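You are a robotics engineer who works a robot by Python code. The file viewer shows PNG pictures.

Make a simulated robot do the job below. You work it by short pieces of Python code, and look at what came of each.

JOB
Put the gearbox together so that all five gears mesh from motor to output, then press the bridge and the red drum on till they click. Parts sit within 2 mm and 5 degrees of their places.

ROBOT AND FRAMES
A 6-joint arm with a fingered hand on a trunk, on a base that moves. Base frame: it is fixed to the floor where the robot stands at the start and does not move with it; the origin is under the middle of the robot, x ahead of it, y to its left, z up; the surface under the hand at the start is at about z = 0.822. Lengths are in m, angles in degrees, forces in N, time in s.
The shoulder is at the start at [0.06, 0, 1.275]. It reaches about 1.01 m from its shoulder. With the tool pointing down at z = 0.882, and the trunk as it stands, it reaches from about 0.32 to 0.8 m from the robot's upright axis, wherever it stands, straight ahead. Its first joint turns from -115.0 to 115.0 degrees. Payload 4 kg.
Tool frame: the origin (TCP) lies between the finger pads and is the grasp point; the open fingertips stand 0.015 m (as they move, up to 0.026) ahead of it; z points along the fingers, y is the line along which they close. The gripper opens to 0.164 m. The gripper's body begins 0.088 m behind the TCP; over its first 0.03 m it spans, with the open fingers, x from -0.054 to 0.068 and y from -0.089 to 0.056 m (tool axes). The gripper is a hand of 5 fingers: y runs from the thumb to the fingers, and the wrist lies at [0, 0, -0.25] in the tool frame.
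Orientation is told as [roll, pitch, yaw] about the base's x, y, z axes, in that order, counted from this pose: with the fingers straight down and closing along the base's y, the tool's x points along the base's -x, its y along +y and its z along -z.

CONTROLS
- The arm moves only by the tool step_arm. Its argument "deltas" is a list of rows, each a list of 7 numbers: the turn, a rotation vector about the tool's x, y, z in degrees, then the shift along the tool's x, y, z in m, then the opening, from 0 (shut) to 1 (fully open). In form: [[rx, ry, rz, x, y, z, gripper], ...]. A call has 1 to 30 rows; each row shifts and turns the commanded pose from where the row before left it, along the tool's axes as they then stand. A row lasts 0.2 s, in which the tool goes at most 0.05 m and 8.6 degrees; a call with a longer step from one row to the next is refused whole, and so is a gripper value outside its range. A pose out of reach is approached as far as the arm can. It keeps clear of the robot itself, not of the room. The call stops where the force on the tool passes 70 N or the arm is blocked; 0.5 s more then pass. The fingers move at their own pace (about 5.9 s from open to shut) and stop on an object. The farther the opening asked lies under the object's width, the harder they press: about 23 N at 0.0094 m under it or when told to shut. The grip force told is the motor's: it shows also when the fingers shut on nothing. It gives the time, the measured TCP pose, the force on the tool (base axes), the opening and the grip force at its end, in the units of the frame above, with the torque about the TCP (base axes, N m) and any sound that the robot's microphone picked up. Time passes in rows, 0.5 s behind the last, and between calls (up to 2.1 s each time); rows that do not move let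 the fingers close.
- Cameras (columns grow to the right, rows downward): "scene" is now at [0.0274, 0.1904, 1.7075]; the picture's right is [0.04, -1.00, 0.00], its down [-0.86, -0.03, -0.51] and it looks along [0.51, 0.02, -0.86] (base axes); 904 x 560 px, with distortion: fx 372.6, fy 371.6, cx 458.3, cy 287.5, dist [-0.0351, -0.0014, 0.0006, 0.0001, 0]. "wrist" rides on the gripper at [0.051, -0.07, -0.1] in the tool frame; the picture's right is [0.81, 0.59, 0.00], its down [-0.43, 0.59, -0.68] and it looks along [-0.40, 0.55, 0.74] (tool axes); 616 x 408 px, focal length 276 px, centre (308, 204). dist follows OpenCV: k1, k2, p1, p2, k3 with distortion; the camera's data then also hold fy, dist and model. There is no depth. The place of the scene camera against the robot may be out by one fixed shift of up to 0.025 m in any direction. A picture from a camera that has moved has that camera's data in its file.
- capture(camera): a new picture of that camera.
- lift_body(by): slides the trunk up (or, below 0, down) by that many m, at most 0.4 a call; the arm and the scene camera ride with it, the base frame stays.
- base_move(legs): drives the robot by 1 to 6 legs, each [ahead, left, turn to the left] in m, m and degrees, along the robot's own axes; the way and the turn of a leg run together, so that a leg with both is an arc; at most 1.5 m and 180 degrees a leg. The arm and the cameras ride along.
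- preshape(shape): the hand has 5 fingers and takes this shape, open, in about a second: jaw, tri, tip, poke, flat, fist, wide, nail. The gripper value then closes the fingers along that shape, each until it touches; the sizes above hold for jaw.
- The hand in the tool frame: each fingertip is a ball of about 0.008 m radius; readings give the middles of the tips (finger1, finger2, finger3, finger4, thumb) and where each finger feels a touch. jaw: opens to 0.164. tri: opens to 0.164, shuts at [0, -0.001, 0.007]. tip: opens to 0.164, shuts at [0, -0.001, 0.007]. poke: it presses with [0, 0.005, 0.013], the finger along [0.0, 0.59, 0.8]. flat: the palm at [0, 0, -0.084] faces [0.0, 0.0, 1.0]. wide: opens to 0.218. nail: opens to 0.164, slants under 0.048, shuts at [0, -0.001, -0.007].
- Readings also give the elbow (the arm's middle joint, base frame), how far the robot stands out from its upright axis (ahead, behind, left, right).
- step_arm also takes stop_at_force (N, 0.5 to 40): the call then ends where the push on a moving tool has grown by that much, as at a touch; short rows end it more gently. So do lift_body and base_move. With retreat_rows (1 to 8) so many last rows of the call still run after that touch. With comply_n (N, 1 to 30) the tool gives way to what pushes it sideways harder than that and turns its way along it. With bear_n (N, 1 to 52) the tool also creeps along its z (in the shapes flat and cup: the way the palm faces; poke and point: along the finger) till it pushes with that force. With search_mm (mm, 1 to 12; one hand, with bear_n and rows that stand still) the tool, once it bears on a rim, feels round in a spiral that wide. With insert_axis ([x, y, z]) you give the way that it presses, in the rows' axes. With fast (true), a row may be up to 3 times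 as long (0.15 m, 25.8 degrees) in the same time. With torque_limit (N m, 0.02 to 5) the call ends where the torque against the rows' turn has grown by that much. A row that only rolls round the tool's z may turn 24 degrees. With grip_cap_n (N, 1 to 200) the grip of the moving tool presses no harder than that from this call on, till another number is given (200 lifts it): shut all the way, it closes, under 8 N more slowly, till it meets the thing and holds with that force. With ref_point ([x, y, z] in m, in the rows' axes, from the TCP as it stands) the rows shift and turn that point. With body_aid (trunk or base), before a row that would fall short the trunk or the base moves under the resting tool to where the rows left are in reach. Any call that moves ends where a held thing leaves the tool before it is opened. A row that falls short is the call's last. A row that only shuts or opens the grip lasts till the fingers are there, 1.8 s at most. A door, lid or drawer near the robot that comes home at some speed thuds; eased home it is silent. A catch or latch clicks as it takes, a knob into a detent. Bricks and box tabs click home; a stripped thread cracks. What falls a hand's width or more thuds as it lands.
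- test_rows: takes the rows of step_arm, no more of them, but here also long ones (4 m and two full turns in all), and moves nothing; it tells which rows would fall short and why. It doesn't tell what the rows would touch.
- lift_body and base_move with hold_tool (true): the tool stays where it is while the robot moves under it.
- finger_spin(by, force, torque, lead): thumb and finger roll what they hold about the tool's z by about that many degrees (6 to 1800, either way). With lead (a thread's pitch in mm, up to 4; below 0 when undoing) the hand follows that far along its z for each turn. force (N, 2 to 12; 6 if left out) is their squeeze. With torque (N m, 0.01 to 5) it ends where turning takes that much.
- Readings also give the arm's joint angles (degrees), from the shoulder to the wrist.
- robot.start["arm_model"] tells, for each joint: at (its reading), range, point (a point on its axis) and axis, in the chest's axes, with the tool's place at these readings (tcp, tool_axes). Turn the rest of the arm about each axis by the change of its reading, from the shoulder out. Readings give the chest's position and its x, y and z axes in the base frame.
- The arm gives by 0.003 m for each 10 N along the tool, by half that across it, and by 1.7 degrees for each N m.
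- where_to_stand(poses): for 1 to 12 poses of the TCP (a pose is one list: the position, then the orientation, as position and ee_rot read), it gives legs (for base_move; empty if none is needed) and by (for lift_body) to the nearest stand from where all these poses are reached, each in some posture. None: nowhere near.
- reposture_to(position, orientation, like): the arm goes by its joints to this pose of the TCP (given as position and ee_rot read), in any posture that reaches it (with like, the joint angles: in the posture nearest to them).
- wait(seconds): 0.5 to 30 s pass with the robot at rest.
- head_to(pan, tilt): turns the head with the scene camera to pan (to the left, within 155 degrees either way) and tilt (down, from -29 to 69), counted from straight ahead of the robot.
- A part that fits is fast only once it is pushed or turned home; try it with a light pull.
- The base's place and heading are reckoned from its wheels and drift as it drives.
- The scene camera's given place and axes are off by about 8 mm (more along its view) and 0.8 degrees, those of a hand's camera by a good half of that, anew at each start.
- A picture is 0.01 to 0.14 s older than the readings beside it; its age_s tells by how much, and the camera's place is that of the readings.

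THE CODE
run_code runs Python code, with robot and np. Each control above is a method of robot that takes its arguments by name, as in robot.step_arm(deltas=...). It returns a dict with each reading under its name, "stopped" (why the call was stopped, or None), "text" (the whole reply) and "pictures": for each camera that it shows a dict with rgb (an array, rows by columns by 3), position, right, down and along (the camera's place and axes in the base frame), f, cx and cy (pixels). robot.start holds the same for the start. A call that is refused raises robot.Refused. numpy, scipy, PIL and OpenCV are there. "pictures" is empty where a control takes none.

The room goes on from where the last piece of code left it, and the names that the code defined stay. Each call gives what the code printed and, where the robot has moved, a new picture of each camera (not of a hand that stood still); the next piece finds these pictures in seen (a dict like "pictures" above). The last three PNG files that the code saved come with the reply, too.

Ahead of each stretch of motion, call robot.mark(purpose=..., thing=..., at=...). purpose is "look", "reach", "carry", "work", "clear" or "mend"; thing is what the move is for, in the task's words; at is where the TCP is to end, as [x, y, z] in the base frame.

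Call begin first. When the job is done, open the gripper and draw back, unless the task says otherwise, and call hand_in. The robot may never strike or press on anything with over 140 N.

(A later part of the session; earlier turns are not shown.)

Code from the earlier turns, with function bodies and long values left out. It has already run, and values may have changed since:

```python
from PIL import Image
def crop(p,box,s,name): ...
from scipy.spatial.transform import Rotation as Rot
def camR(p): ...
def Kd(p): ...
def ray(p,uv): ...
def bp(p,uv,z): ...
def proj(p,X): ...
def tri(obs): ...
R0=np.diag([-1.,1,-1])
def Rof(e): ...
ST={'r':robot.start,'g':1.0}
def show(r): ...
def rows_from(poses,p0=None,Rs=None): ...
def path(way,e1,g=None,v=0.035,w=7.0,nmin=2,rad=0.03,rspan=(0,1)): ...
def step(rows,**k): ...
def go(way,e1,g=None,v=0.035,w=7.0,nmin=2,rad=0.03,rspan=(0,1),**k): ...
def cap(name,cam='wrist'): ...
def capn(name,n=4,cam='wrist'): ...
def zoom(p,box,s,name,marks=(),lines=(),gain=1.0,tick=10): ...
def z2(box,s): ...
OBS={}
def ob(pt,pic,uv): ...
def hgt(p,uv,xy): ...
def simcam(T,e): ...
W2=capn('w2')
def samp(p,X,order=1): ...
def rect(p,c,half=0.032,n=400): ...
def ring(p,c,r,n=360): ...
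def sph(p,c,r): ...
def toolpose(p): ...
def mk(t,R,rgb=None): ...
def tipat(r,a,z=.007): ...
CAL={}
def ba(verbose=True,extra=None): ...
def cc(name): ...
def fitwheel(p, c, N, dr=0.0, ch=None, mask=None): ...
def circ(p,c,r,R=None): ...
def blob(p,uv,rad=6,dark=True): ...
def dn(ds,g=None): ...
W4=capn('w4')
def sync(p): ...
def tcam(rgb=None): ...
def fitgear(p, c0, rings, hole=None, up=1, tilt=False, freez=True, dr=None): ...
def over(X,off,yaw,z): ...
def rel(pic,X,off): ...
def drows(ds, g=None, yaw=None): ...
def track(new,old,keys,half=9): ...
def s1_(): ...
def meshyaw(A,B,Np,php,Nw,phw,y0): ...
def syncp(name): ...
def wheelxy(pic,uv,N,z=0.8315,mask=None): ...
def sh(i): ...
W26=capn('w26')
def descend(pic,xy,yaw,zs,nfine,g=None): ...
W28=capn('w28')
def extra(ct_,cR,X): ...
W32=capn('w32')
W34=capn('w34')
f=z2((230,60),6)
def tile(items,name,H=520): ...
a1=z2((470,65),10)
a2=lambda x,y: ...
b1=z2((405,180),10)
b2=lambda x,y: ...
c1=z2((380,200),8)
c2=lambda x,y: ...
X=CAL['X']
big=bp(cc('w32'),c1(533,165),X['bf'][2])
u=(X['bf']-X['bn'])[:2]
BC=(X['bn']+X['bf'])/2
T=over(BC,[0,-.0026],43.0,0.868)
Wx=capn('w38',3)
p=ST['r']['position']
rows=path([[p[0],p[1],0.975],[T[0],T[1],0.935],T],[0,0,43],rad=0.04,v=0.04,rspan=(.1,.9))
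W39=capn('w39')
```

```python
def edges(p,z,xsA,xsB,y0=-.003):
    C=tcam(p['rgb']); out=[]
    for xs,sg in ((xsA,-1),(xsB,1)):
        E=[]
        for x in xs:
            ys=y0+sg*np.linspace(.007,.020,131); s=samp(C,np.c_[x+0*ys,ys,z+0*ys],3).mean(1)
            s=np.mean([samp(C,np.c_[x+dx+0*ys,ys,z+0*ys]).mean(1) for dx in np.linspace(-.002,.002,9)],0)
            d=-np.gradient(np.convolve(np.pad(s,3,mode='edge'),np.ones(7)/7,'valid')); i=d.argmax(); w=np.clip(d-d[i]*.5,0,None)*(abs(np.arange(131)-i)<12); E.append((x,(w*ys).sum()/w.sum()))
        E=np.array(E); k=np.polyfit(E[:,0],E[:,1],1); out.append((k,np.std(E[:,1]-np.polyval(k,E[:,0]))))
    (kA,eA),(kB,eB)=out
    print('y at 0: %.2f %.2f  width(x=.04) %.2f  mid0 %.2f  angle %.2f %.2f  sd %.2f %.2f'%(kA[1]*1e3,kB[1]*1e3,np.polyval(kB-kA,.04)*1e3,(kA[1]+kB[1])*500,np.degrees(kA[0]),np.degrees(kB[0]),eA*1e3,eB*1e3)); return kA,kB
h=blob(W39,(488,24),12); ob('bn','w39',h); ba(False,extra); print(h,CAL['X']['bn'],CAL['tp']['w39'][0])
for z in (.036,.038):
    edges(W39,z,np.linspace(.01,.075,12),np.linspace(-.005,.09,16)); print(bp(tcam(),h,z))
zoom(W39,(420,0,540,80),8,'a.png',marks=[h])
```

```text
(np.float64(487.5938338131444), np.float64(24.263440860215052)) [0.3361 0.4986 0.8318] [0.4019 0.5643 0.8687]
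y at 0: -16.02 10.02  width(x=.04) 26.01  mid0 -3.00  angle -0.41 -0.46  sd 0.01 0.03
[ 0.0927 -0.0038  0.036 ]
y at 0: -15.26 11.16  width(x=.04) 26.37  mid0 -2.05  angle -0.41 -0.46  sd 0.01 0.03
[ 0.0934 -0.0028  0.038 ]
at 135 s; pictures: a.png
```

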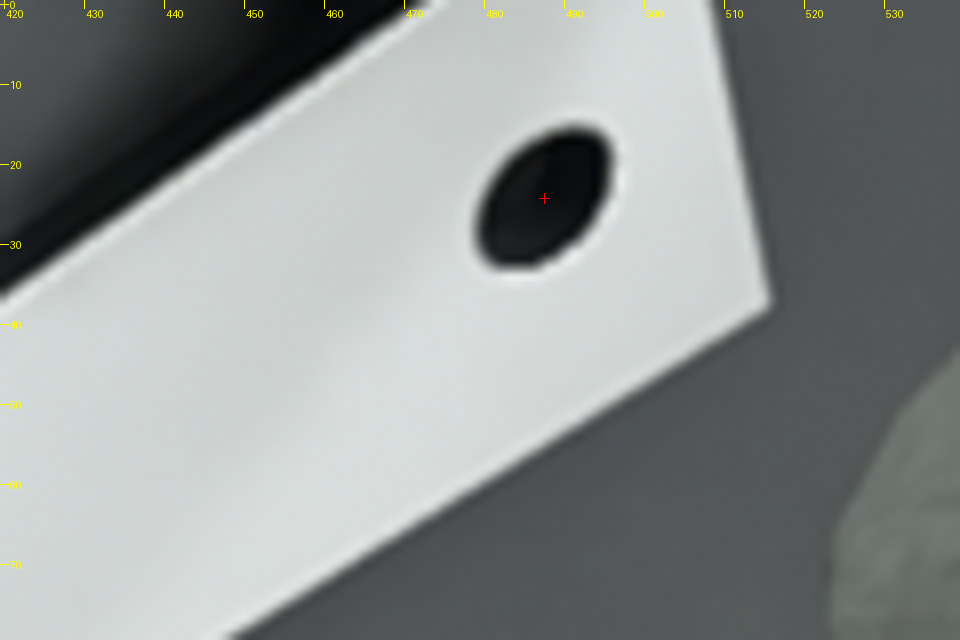

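```python
gq=ST['g']
rows=[[0,0,-.2,.0015,0,.004,gq],[0,0,-.2,.0015,0,.006,gq]]+dn([5,3,1.5]+[.8]*11)
r=step(rows,stop_at_force=2.5)
W40=capn('w40',3)
r=step(dn([-0.3,0,0,0],g=0),grip_cap_n=11)
W41=capn('w41')
zoom(W40,(200,0,616,240),3,'a.png',tick=20)
for W in (W40,W41): edges(W,.0145,np.linspace(.012,.075,12),np.linspace(.035,.07,10))
```

```text
{'time': 138.6, 'position': [0.4013, 0.5613, 0.847], 'ee_rot': [-0.1, -0.2, 43.3], 'ft_force': [0.0, -1.1, 0.3], 'ft_torque': [0.01, 0.02, -0.02], 'finger_gap': 0.021, 'finger_force': 0.1, 'stopped': "stopped in row 13: the force on the tool changed by as much as was asked; the commanded pose now lies on the row's line, as far along as the tool got"}
    fingertips: [[0.1128, -0.0359, -0.0108], [0.0106, 0.0148, 0.0061], [-0.0113, 0.0152, 0.007], [-0.1137, -0.0374, -0.0112], [0.0001, -0.0185, 0.007]]
    touch: [-, -, -, -, [-0.0004, -0.0146, 0.0132]]
    joints allow a turn about the tool's z of: [240.0, -90.0]
    stopped in row 13: the force on the tool changed by as much as was asked; the commanded pose now lies on the row's line, as far along as the tool got
{'time': 140.5, 'position': [0.4011, 0.5617, 0.8484], 'ee_rot': [-0.1, -0.2, 43.3], 'ft_force': [-0.1, 0.9, 2.6], 'ft_torque': [0.01, 0.01, -0.02], 'finger_gap': 0.0129, 'finger_force': 11.0, 'stopped': None}
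    mean force: [0.22, 1.48, 2.46]
    fingertips: [[0.0934, -0.0297, 0.0029], [0.009, 0.0141, 0.007], [-0.0089, 0.015, 0.0085], [-0.0925, -0.0301, 0.0026], [0.0002, -0.0144, 0.0064]]
    touch: [-, [0.0119, 0.0101, 0.0155], [-0.0124, 0.01, 0.0161], -, [0.0006, -0.0149, 0.0149]]
    joints allow a turn about the tool's z of: [240.0, -90.0]
y at 0: -14.75 11.37  width(x=.04) 26.10  mid0 -1.69  angle 0.08 0.04  sd 0.03 0.01
y at 0: -15.58 10.26  width(x=.04) 25.80  mid0 -2.66  angle 0.15 0.09  sd 0.03 0.01
at 140 s; pictures: scene, wrist, a.png
```

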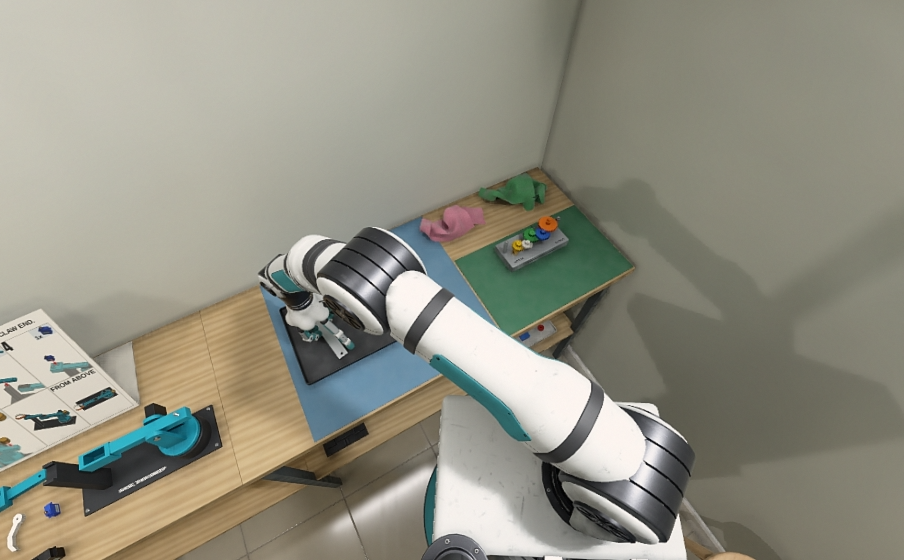

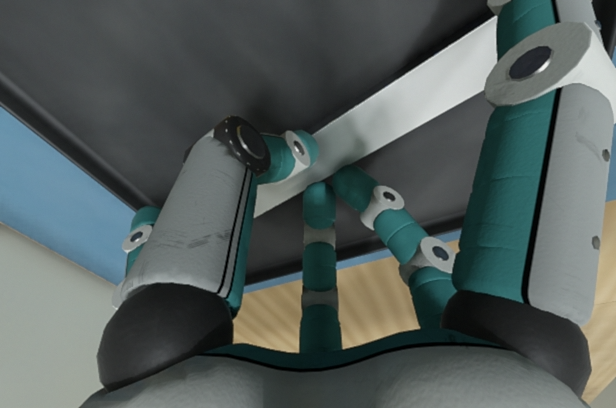

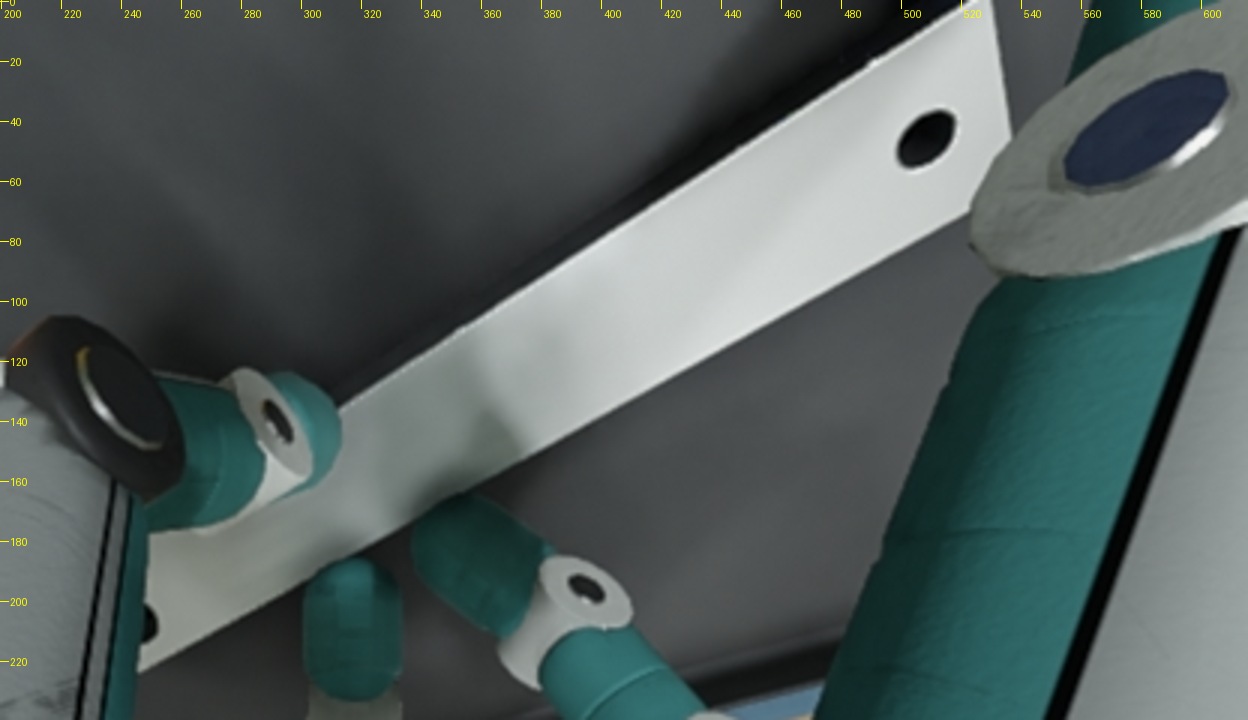

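```python
h40=blob(W40,(508,46),13); print(h40,bp(tcam(),h40,.0143))
robot.mark(purpose='carry',thing='bridge',at=[0.711,0.008,0.916])
r=step(dn([-1,-2,-3,-4,-4],g=0))
W42=capn('w42'); edges(W41,.0155,np.linspace(.012,.075,12),np.linspace(.035,.07,10)); edges(W42,.0155,np.linspace(.012,.075,12),np.linspace(.035,.07,10))
zoom(W42,(230,0,530,240),4,'a.png',tick=20)
```

```text
(np.float64(508.2435770750988), np.float64(45.83481554677207)) [ 0.0902 -0.0018  0.0143]
{'time': 141.8, 'position': [0.4002, 0.5608, 0.8599], 'ee_rot': [-0.1, -0.2, 43.3], 'ft_force': [0.3, 0.5, -2.1], 'ft_torque': [0.01, -0.01, 0.02], 'finger_gap': 0.0126, 'finger_force': 10.4, 'stopped': None}
    fingertips: [[0.089, -0.0287, 0.0053], [0.0063, 0.0129, 0.0068], [-0.0071, 0.0135, 0.0065], [-0.0887, -0.0289, 0.0051], [0.0003, -0.0152, 0.0074]]
    touch: [-, [0.0092, 0.0099, 0.0142], [-0.0086, 0.0099, 0.0145], -, [-0.0003, -0.0162, 0.0154]]
    joints allow a turn about the tool's z of: [240.0, -90.0]
y at 0: -15.12 10.93  width(x=.04) 26.02  mid0 -2.10  angle 0.15 0.10  sd 0.03 0.01
y at 0: -15.91 10.27  width(x=.04) 26.19  mid0 -2.82  angle 0.04 0.05  sd 0.03 0.01
at 142 s; pictures: scene, wrist, a.png
```

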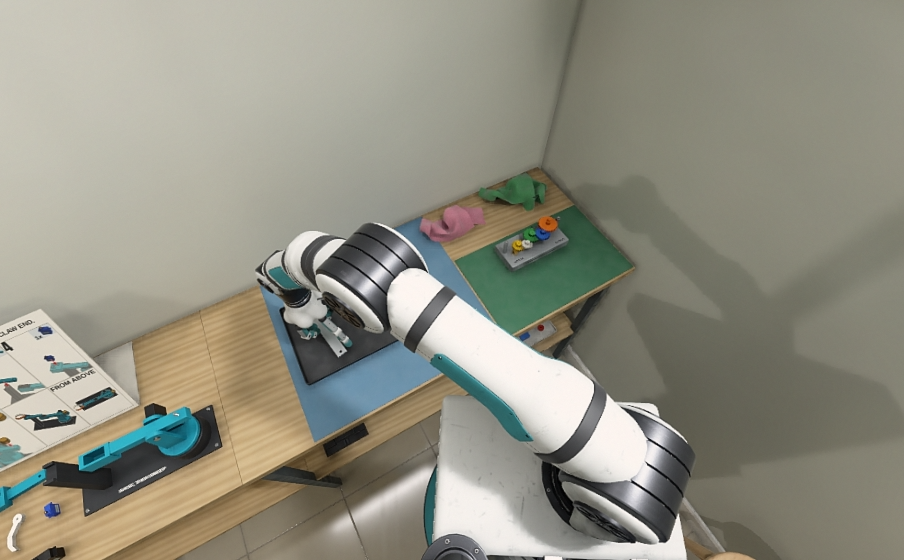

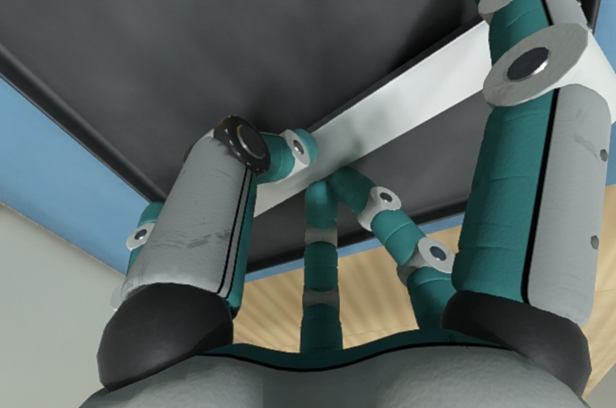

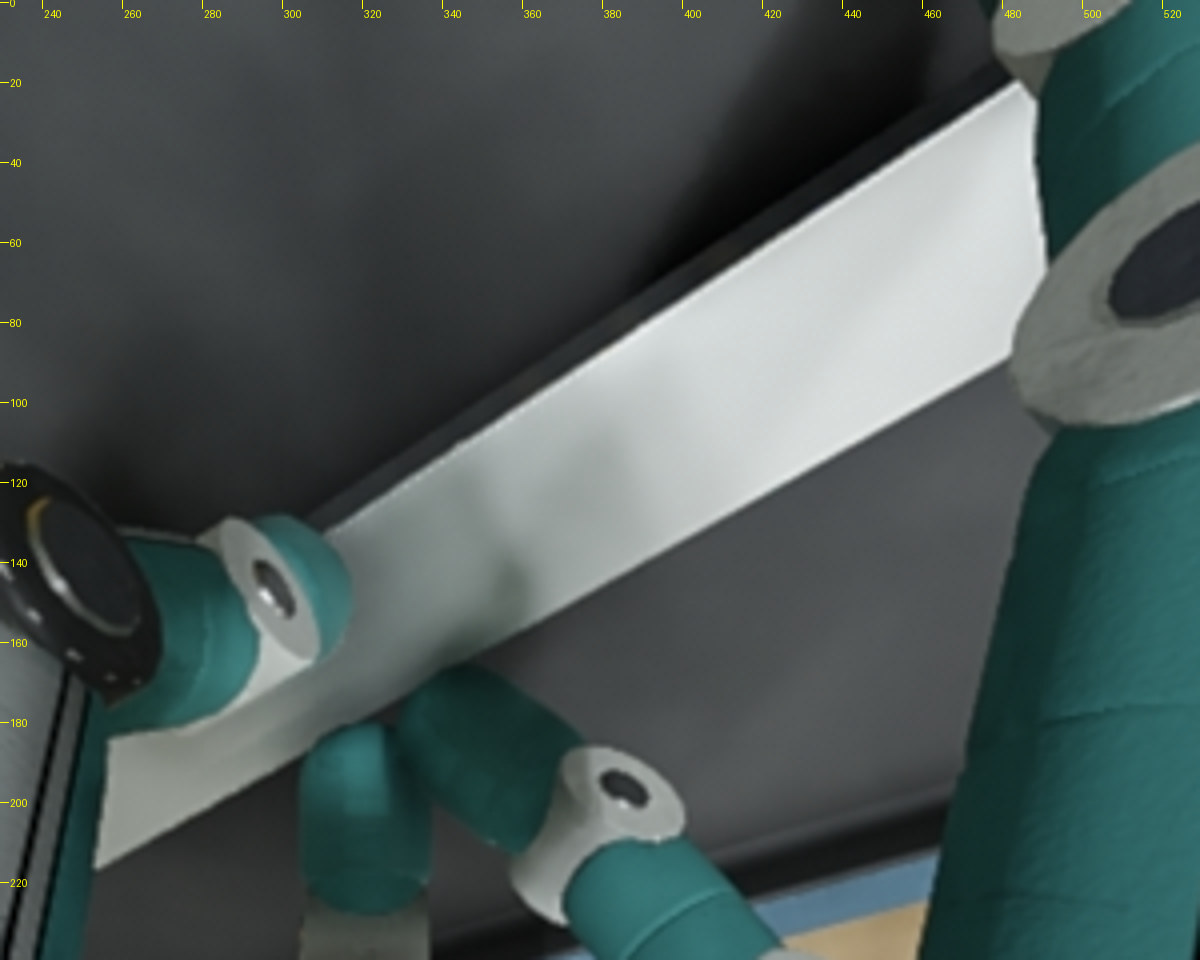

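```python
X=CAL['X']; PM=(X['p1_c']+X['p2_c'])/2; u=(X['p2_c']-X['p1_c'])[:2]; yb=np.degrees(np.arctan2(u[1],u[0]))
T=over(PM,[-.0009,-.0031],yb,0.945); print(T,yb)
sync(W42); p=ST['r']['position']
r=go([[p[0],p[1],0.955],[T[0],T[1],0.97],T],[0,0,yb],rad=0.06,v=0.032,rspan=(.08,.92))
W43=capn('w43'); C=cc('w43'); print(toolpose(W43)[0])
zoom(W43,(230,0,530,240),4,'a.png',marks=[proj(C,CAL['X'][k]) for k in ('motor_t','s1_t','s2_t','s3_t','s4_t','p1_t','p1_c')],tick=20)
S=capn('s43',3,'scene'); zoom(S,(485,190,585,280),10,'b.png',gain=1.2)
```

```text
[0.7115 0.0086 0.945 ] -57.33891525746485
{'time': 147.3, 'position': [0.7118, 0.0103, 0.9442], 'ee_rot': [-0.4, -0.1, -57.3], 'ft_force': [-0.1, 0.3, -0.8], 'ft_torque': [0.01, -0.02, -0.02], 'finger_gap': 0.0125, 'finger_force': 11.0, 'stopped': None}
    fingertips: [[0.089, -0.0287, 0.0053], [0.0063, 0.0129, 0.0068], [-0.0071, 0.0135, 0.0065], [-0.0887, -0.0289, 0.0051], [0.0003, -0.0152, 0.0074]]
    touch: [-, [0.0073, 0.0104, 0.0143], [-0.0082, 0.0094, 0.0143], -, [-0.0002, -0.0157, 0.0166]]
    joints allow a turn about the tool's z of: [200.0, -140.0]
[0.711  0.0101 0.9446]
at 147 s; pictures: scene, wrist, a.png, b.png
```

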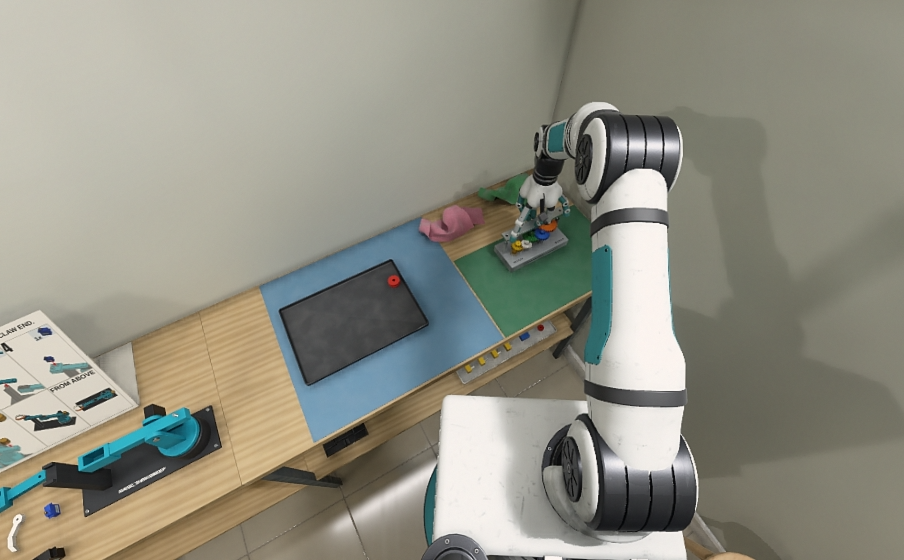

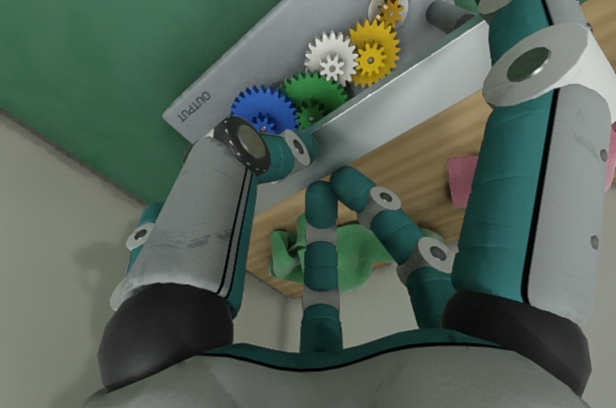

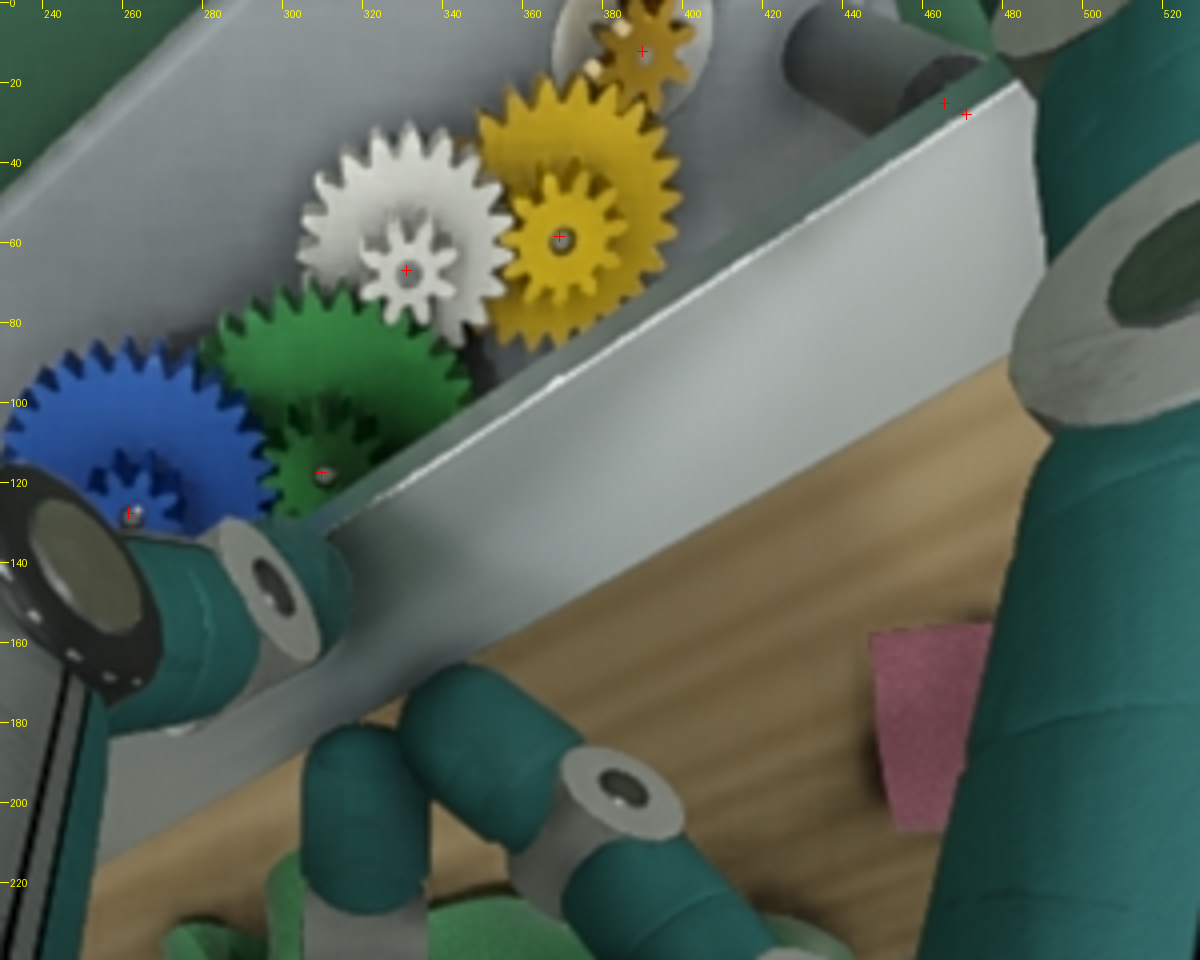

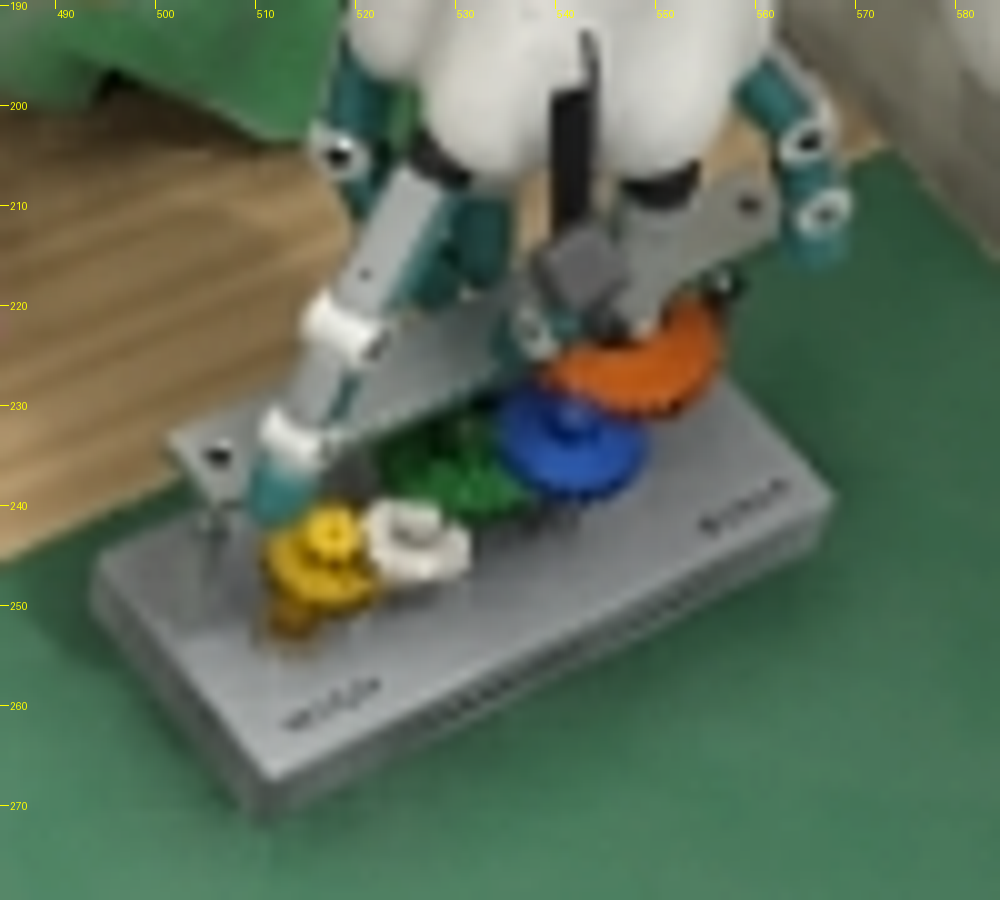

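```python
f=z2((230,0),4)
print(track('w43','w23',['s1_t','s2_t']),track('w43','w35',['O3','O4','s3_t']))
ob('motor_t','w43',f(645,55)); ob('s4_t','w43',f(132,516)); 
if 'w43' not in OBS['s3_t']: ob('s3_t','w43',f(324,475))
ba(False,extra)
BH=[np.array([.0902,-.0030,.0212]),np.array([.0902-.1822,-.0032,.0212])]
def berr(pic):
    X=CAL['X']; t,R=CAL['tp'][pic]; e1=rel(pic,X['p1_t'],BH[0]);e2=rel(pic,X['p2_t'],BH[1]); u=(X['p2_t']-X['p1_t']); L=np.linalg.norm(u);u/=L
    dy=np.degrees((u[0]*(e2-e1)[1]-u[1]*(e2-e1)[0])/L); print('e1',e1*1e3,'e2',e2*1e3,'dyaw',dy,'rot',Rot.from_matrix(R@R0).as_euler('xyz',degrees=True),t)
    print({k:(proj(cc(pic),X[k])-o[pic]).round(1) for k,o in OBS.items() if pic in o and k in X})
    return (e1+e2)/2*1e3,dy
berr('w43')
X=CAL['X']; PM=(X['p1_c']+X['p2_c'])/2; u=(X['p2_c']-X['p1_c'])[:2]; yb=np.degrees(np.arctan2(u[1],u[0]))+.06
syncp('w43'); T=over(PM,[-.0009,-.0031],yb,0.9275); print(T,yb)
r=go([[T[0],T[1],.938],T],[0,0,yb],nmin=6,stop_at_force=4)
W44=capn('w44'); print(track('w44','w43',['s1_t','s2_t','motor_t']+[k for k in('O3','O4') if 'w43' in OBS[k]])); ba(False,extra); berr('w44')
zoom(W44,(230,0,530,240),4,'a.png',tick=20)
```

```text
{'s1_t': (array([369.84,  59.74]), 0.98), 's2_t': (array([331.57,  67.66]), 0.89)} {'O3': (array([205.35,  94.7 ]), 0.95), 'O4': (array([186.01, 112.75]), 0.94), 's3_t': (array([310.49, 118.38]), 0.5)}
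e1 [  0.9558  -0.9409 -22.5456] e2 [  1.0763  -1.0903 -22.9036] dyaw 0.006527222124969803 rot [ -0.4976  -0.1327 -57.2654] [0.7107 0.0098 0.9446]
{'motor_t': array([-0.,  0.]), 's1_t': array([-0. , -0.3]), 's2_t': array([0. , 0.2]), 's3_t': array([0., 0.]), 's4_t': array([-0.2, -0.1]), 'O3': array([-0.1, -0.2]), 'O4': array([0.1, 0. ])}
[0.7116 0.0087 0.9275] -57.27192951674918
{'time': 148.8, 'position': [0.7136, 0.0086, 0.9285], 'ee_rot': [0.2, 0.0, -57.2], 'ft_force': [0.0, 0.1, -0.9], 'ft_torque': [-0.04, -0.01, 0.02], 'finger_gap': 0.0125, 'finger_force': 11.3, 'stopped': None}
    fingertips: [[0.089, -0.0287, 0.0053], [0.0063, 0.0129, 0.0068], [-0.0071, 0.0135, 0.0065], [-0.0887, -0.0289, 0.0051], [0.0003, -0.0152, 0.0074]]
    touch: [-, [0.0076, 0.0097, 0.0142], [-0.0093, 0.0091, 0.0151], -, [-0.0013, -0.0161, 0.0156]]
    joints allow a turn about the tool's z of: [200.0, -140.0]
{'s1_t': (array([376.79,  64.52]), 0.97), 's2_t': (array([335.02,  73.46]), 0.96), 'motor_t': (array([399.98,  13.91]), 0.93), 'O3': (array([197.96, 101.43]), 0.96), 'O4': (array([177.69, 120.54]), 0.99)}
e1 [-0.8429  0.3191 -5.9352] e2 [-0.8389  0.1073 -5.9217] dyaw -0.03486531262465799 rot [  0.1662  -0.0166 -57.2255] [0.7124 0.0084 0.9279]
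{'motor_t': array([-0., -0.]), 's1_t': array([-0.1, -0.2]), 's2_t': array([0.2, 0.2]), 'O3': array([ 0. , -0.2]), 'O4': array([ 0. , -0.1])}
at 149 s; pictures: scene, wrist, a.png
```

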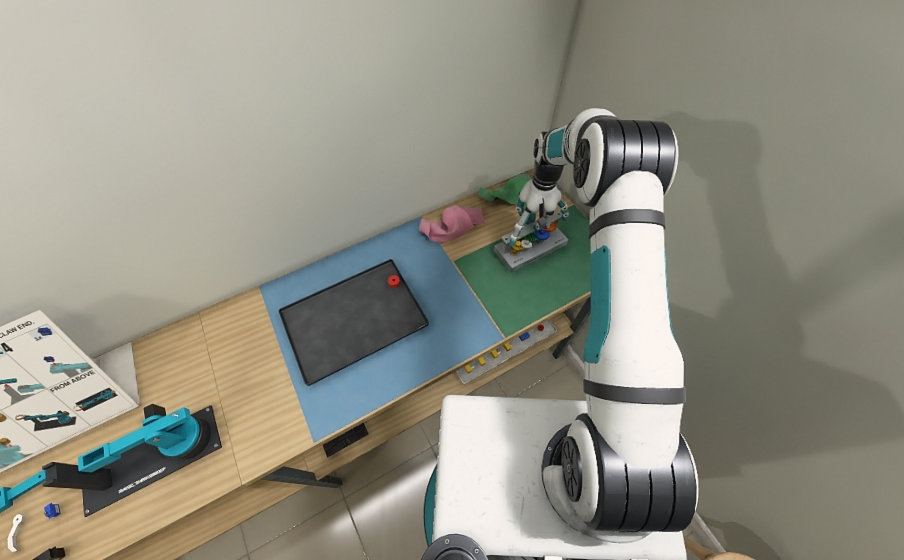

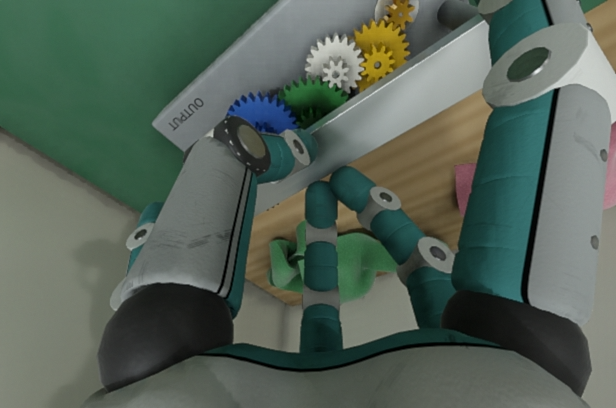

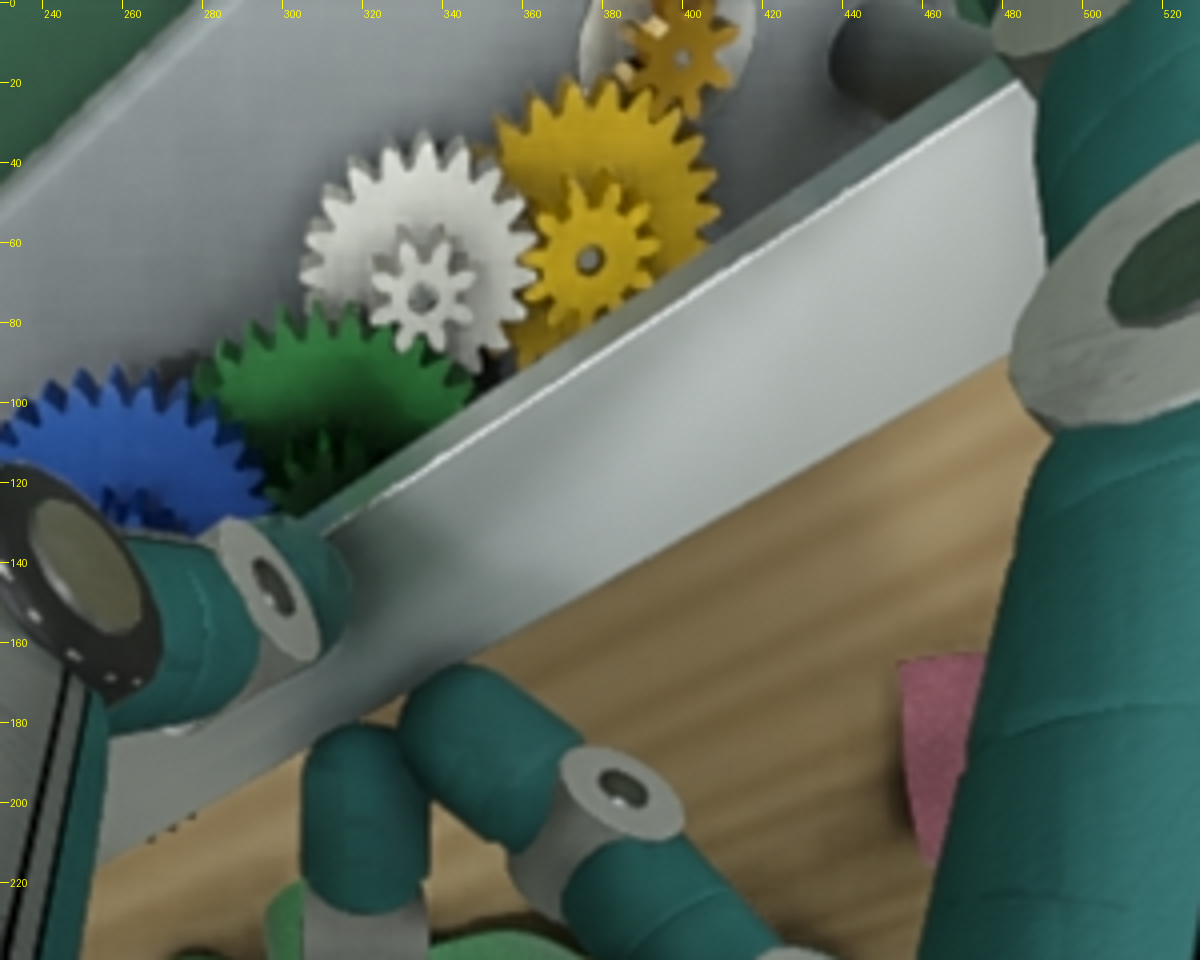

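```python
r=step(drows([(-.6,.1,-.5),(-.45,.1,-.7)]+[(0,0,-.8)]*19),stop_at_force=4)
W45=capn('w45'); print(track('w45','w44',['s1_t','s2_t','motor_t','O3','O4'])); ba(False,extra); berr('w45')
zoom(W45,(230,0,530,240),4,'a.png',tick=20)
S=capn('s45',3,'scene'); zoom(S,(485,190,585,280),10,'b.png',gain=1.2)
```

```text
{'time': 152.2, 'position': [0.712, 0.0073, 0.9173], 'ee_rot': [0.0, 0.3, -57.2], 'ft_force': [-0.4, -2.5, 0.6], 'ft_torque': [-0.16, 0.15, 0.01], 'finger_gap': 0.0125, 'finger_force': 11.2, 'stopped': "stopped in row 14: the force on the tool changed by as much as was asked; the commanded pose now lies on the row's line, as far along as the tool got"}
    fingertips: [[0.089, -0.0287, 0.0053], [0.0063, 0.0129, 0.0068], [-0.0071, 0.0135, 0.0065], [-0.0887, -0.0289, 0.0051], [0.0003, -0.0152, 0.0074]]
    touch: [-, [0.0083, 0.0103, 0.014], [-0.0092, 0.0101, 0.014], -, [-0.001, -0.016, 0.0162]]
    joints allow a turn about the tool's z of: [200.0, -140.0]
    heard: snap
    stopped in row 14: the force on the tool changed by as much as was asked; the commanded pose now lies on the row's line, as far along as the tool got
{'s1_t': (array([379.34,  72.27]), 0.67), 's2_t': (array([335.92,  82.02]), 0.95), 'motor_t': (array([403.63,  20.41]), 0.56), 'O3': (array([194.03, 109.56]), 0.99), 'O4': (array([173.18, 129.14]), 0.99)}
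e1 [0.0244 0.3625 3.4473] e2 [0.0702 0.16   4.5112] dyaw -0.022247065905906128 rot [ -0.0095   0.314  -57.2387] [0.7116 0.0083 0.9179]
{'s2_t': array([0.4, 0.2]), 'O3': array([-0.1, -0. ]), 'O4': array([-0.1,  0. ])}
at 152 s; pictures: scene, wrist, a.png, b.png
```

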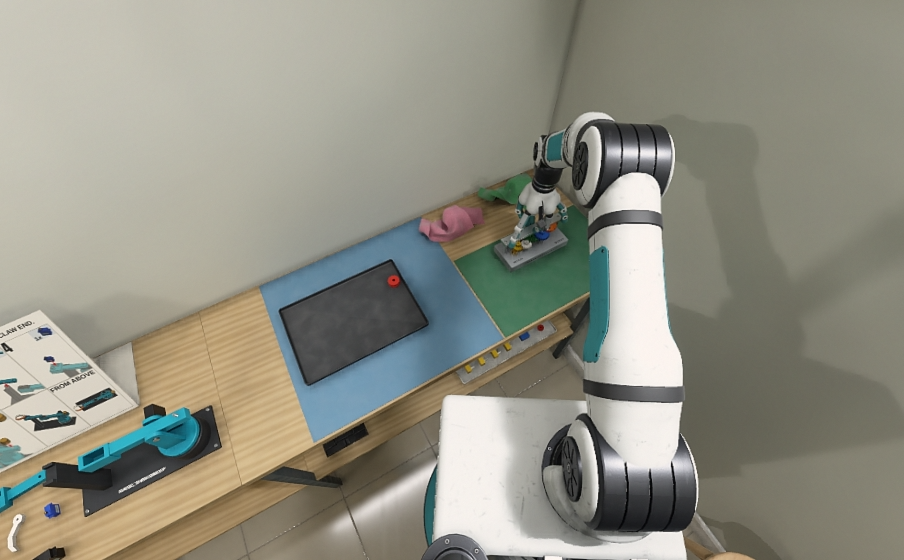

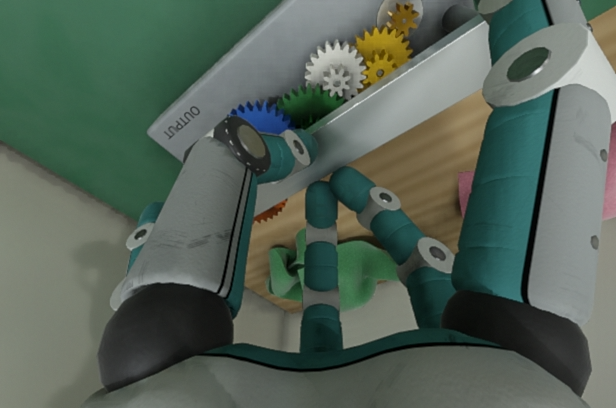

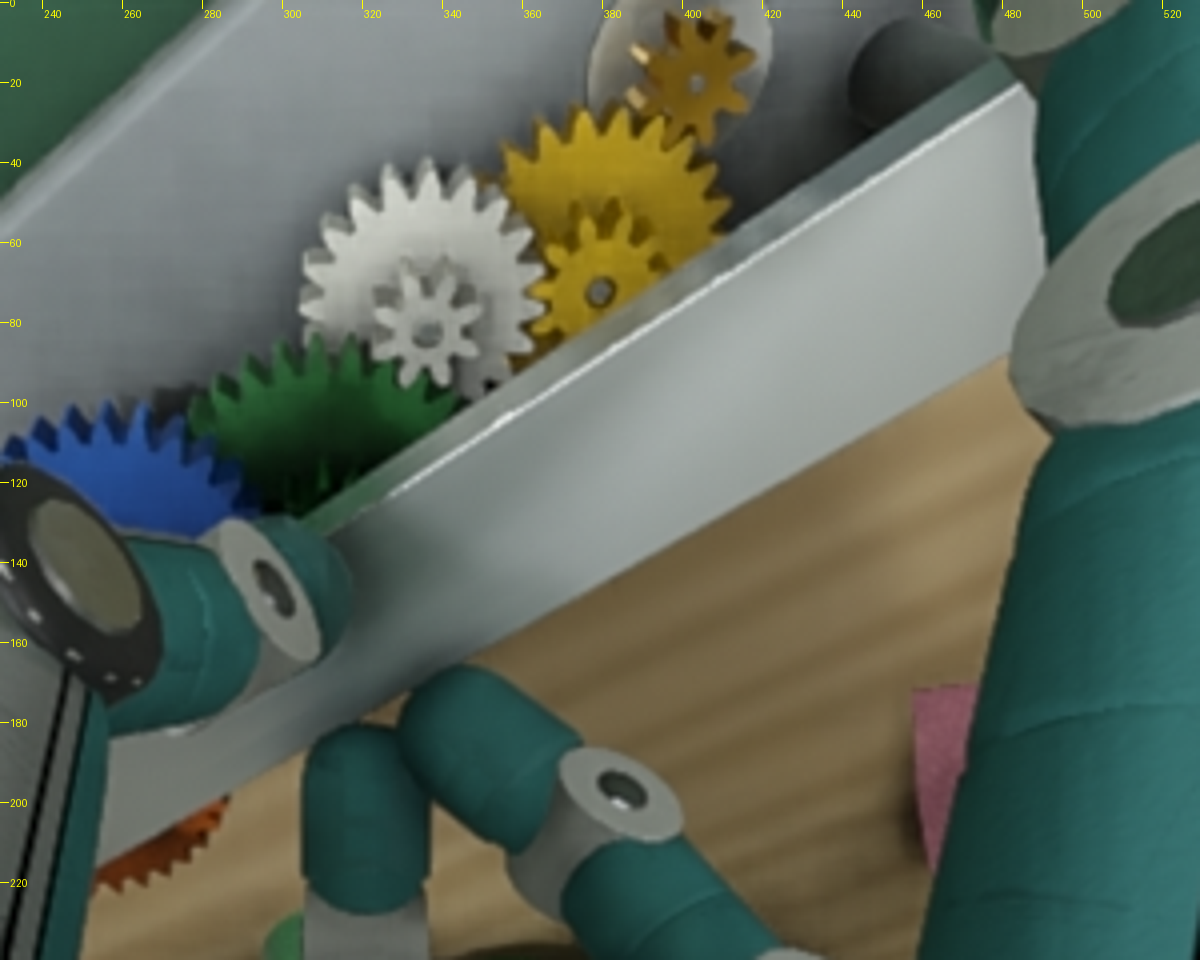

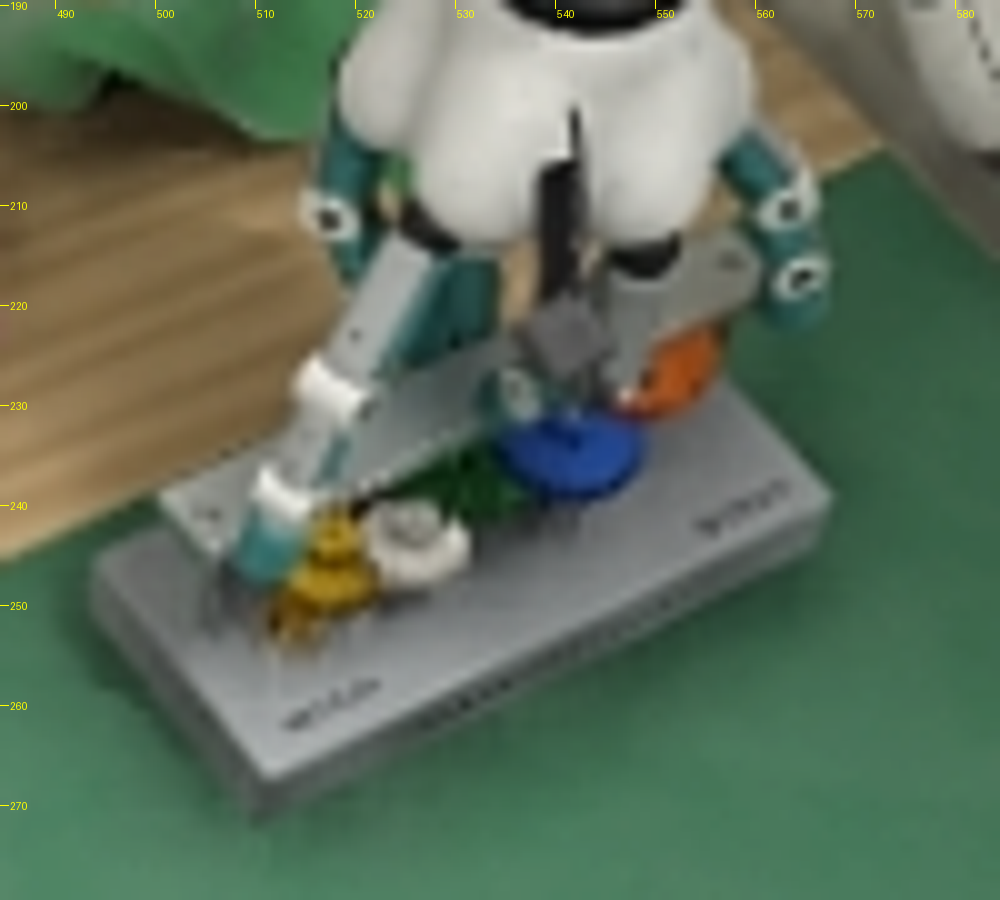

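```python
f=z2((230,0),4); ob('s1_t','w45',f(600,291)); ob('motor_t','w45',f(697,84)); ba(False,extra)
rr=ray(tcam(),f(880,125))[0]; o=CAL['t']; print('bottom edge z',(o+rr*(-.0161-o[1])/rr[1]))
rr=ray(tcam(),f(900,159))[0]; print('top edge z',(o+rr*(-.0161-o[1])/rr[1]))
robot.mark(purpose='work',thing='bridge',at=[0.7116,0.0083,0.916])
r=step(dn([.8]*11),stop_at_force=16)
W46=capn('w46'); print(track('w46','w45',['s1_t','s2_t','motor_t','O3','O4'])); ba(False,extra); berr('w46')
zoom(W46,(230,0,530,240),4,'a.png',tick=20)
```

```text
bottom edge z [ 0.0759 -0.0161  0.0239]
top edge z [ 0.0743 -0.0161  0.0145]
{'time': 155.1, 'position': [0.7121, 0.0074, 0.9173], 'ee_rot': [-0.3, 0.2, -57.3], 'ft_force': [-1.4, -0.1, 0.9], 'ft_torque': [-0.05, 0.07, -0.03], 'finger_gap': 0.0126, 'finger_force': 10.7, 'stopped': "stopped in row 11: the force on the tool changed by as much as was asked; the commanded pose now lies on the row's line, as far along as the tool got"}
    fingertips: [[0.089, -0.0287, 0.0053], [0.0063, 0.0129, 0.0068], [-0.0071, 0.0135, 0.0065], [-0.0887, -0.0289, 0.0051], [0.0003, -0.0152, 0.0074]]
    touch: [-, [0.0079, 0.0094, 0.0138], [-0.0096, 0.0105, 0.0143], -, [-0.0021, -0.0156, 0.0167]]
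    joints allow a turn about the tool's z of: [200.0, -140.0]
    stopped in row 11: the force on the tool changed by as much as was asked; the commanded pose now lies on the row's line, as far along as the tool got
{'s1_t': (array([379.54,  72.14]), 0.99), 's2_t': (array([336.1 ,  81.84]), 0.99), 'motor_t': (array([403.93,  20.61]), 0.97), 'O3': (array([194.42, 109.68]), 0.99), 'O4': (array([173.85, 129.29]), 0.99)}
e1 [-0.1439  0.2676  3.6961] e2 [0.1253 0.14   4.4723] dyaw 0.049533842486848875 rot [ -0.329    0.2239 -57.3163] [0.7117 0.0084 0.9178]
{'motor_t': array([ 0.1, -0.4]), 's1_t': array([0.1, 0.2]), 's2_t': array([0.2, 0.4]), 'O3': array([-0.1,  0. ]), 'O4': array([-0.2, -0. ])}
at 155 s; pictures: scene, wrist, a.png
```

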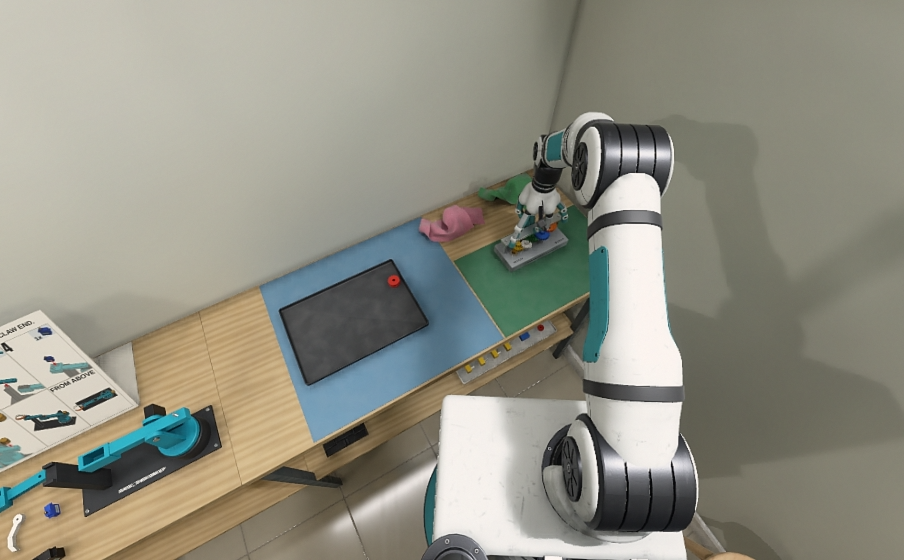

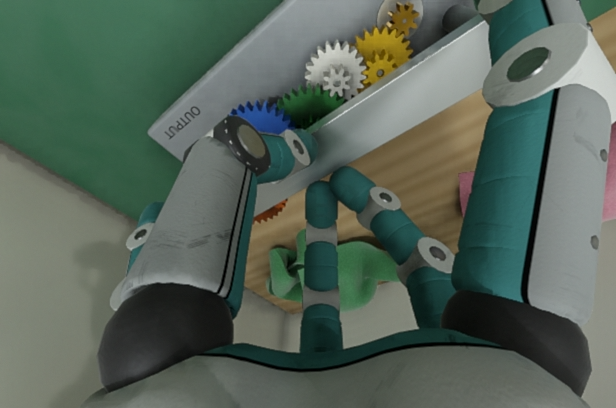

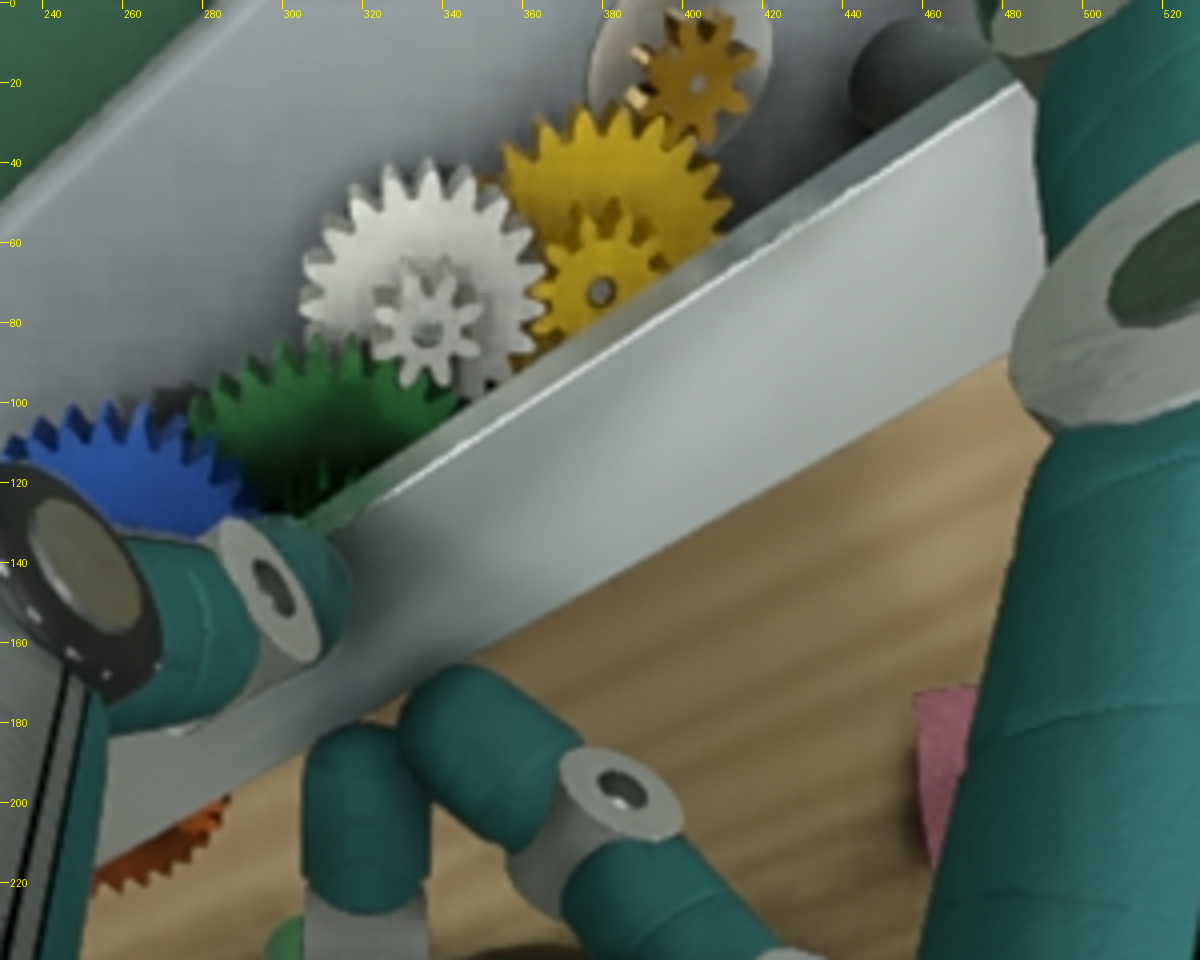

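```python
r=step(dn([-.7,-.7,-.6,0,0,0]))
W47=capn('w47'); print(track('w47','w46',['s1_t','s2_t','motor_t','O3','O4']))
```

```text
{'time': 156.3, 'position': [0.7119, 0.0072, 0.9174], 'ee_rot': [0.2, 0.4, -57.3], 'ft_force': [0.2, -1.0, -3.5], 'ft_torque': [-0.05, 0.11, 0.01], 'finger_gap': 0.0125, 'finger_force': 11.3, 'stopped': None}
    mean force: [-0.07, -0.27, -3.02]
    fingertips: [[0.089, -0.0287, 0.0053], [0.0076, 0.0143, 0.0071], [-0.0071, 0.0135, 0.0065], [-0.0887, -0.0289, 0.0051], [0.0003, -0.0152, 0.0074]]
    touch: [-, [0.0086, 0.0093, 0.0143], [-0.0086, 0.01, 0.0139], -, [-0.0007, -0.0151, 0.0153]]
    joints allow a turn about the tool's z of: [200.0, -140.0]
{'s1_t': (array([379.21,  72.15]), 0.99), 's2_t': (array([335.94,  81.95]), 0.99), 'motor_t': (array([403.57,  20.21]), 0.97), 'O3': (array([193.72, 109.97]), 0.99), 'O4': (array([173.13, 129.62]), 0.99)}
at 156 s; pictures: scene, wrist
```

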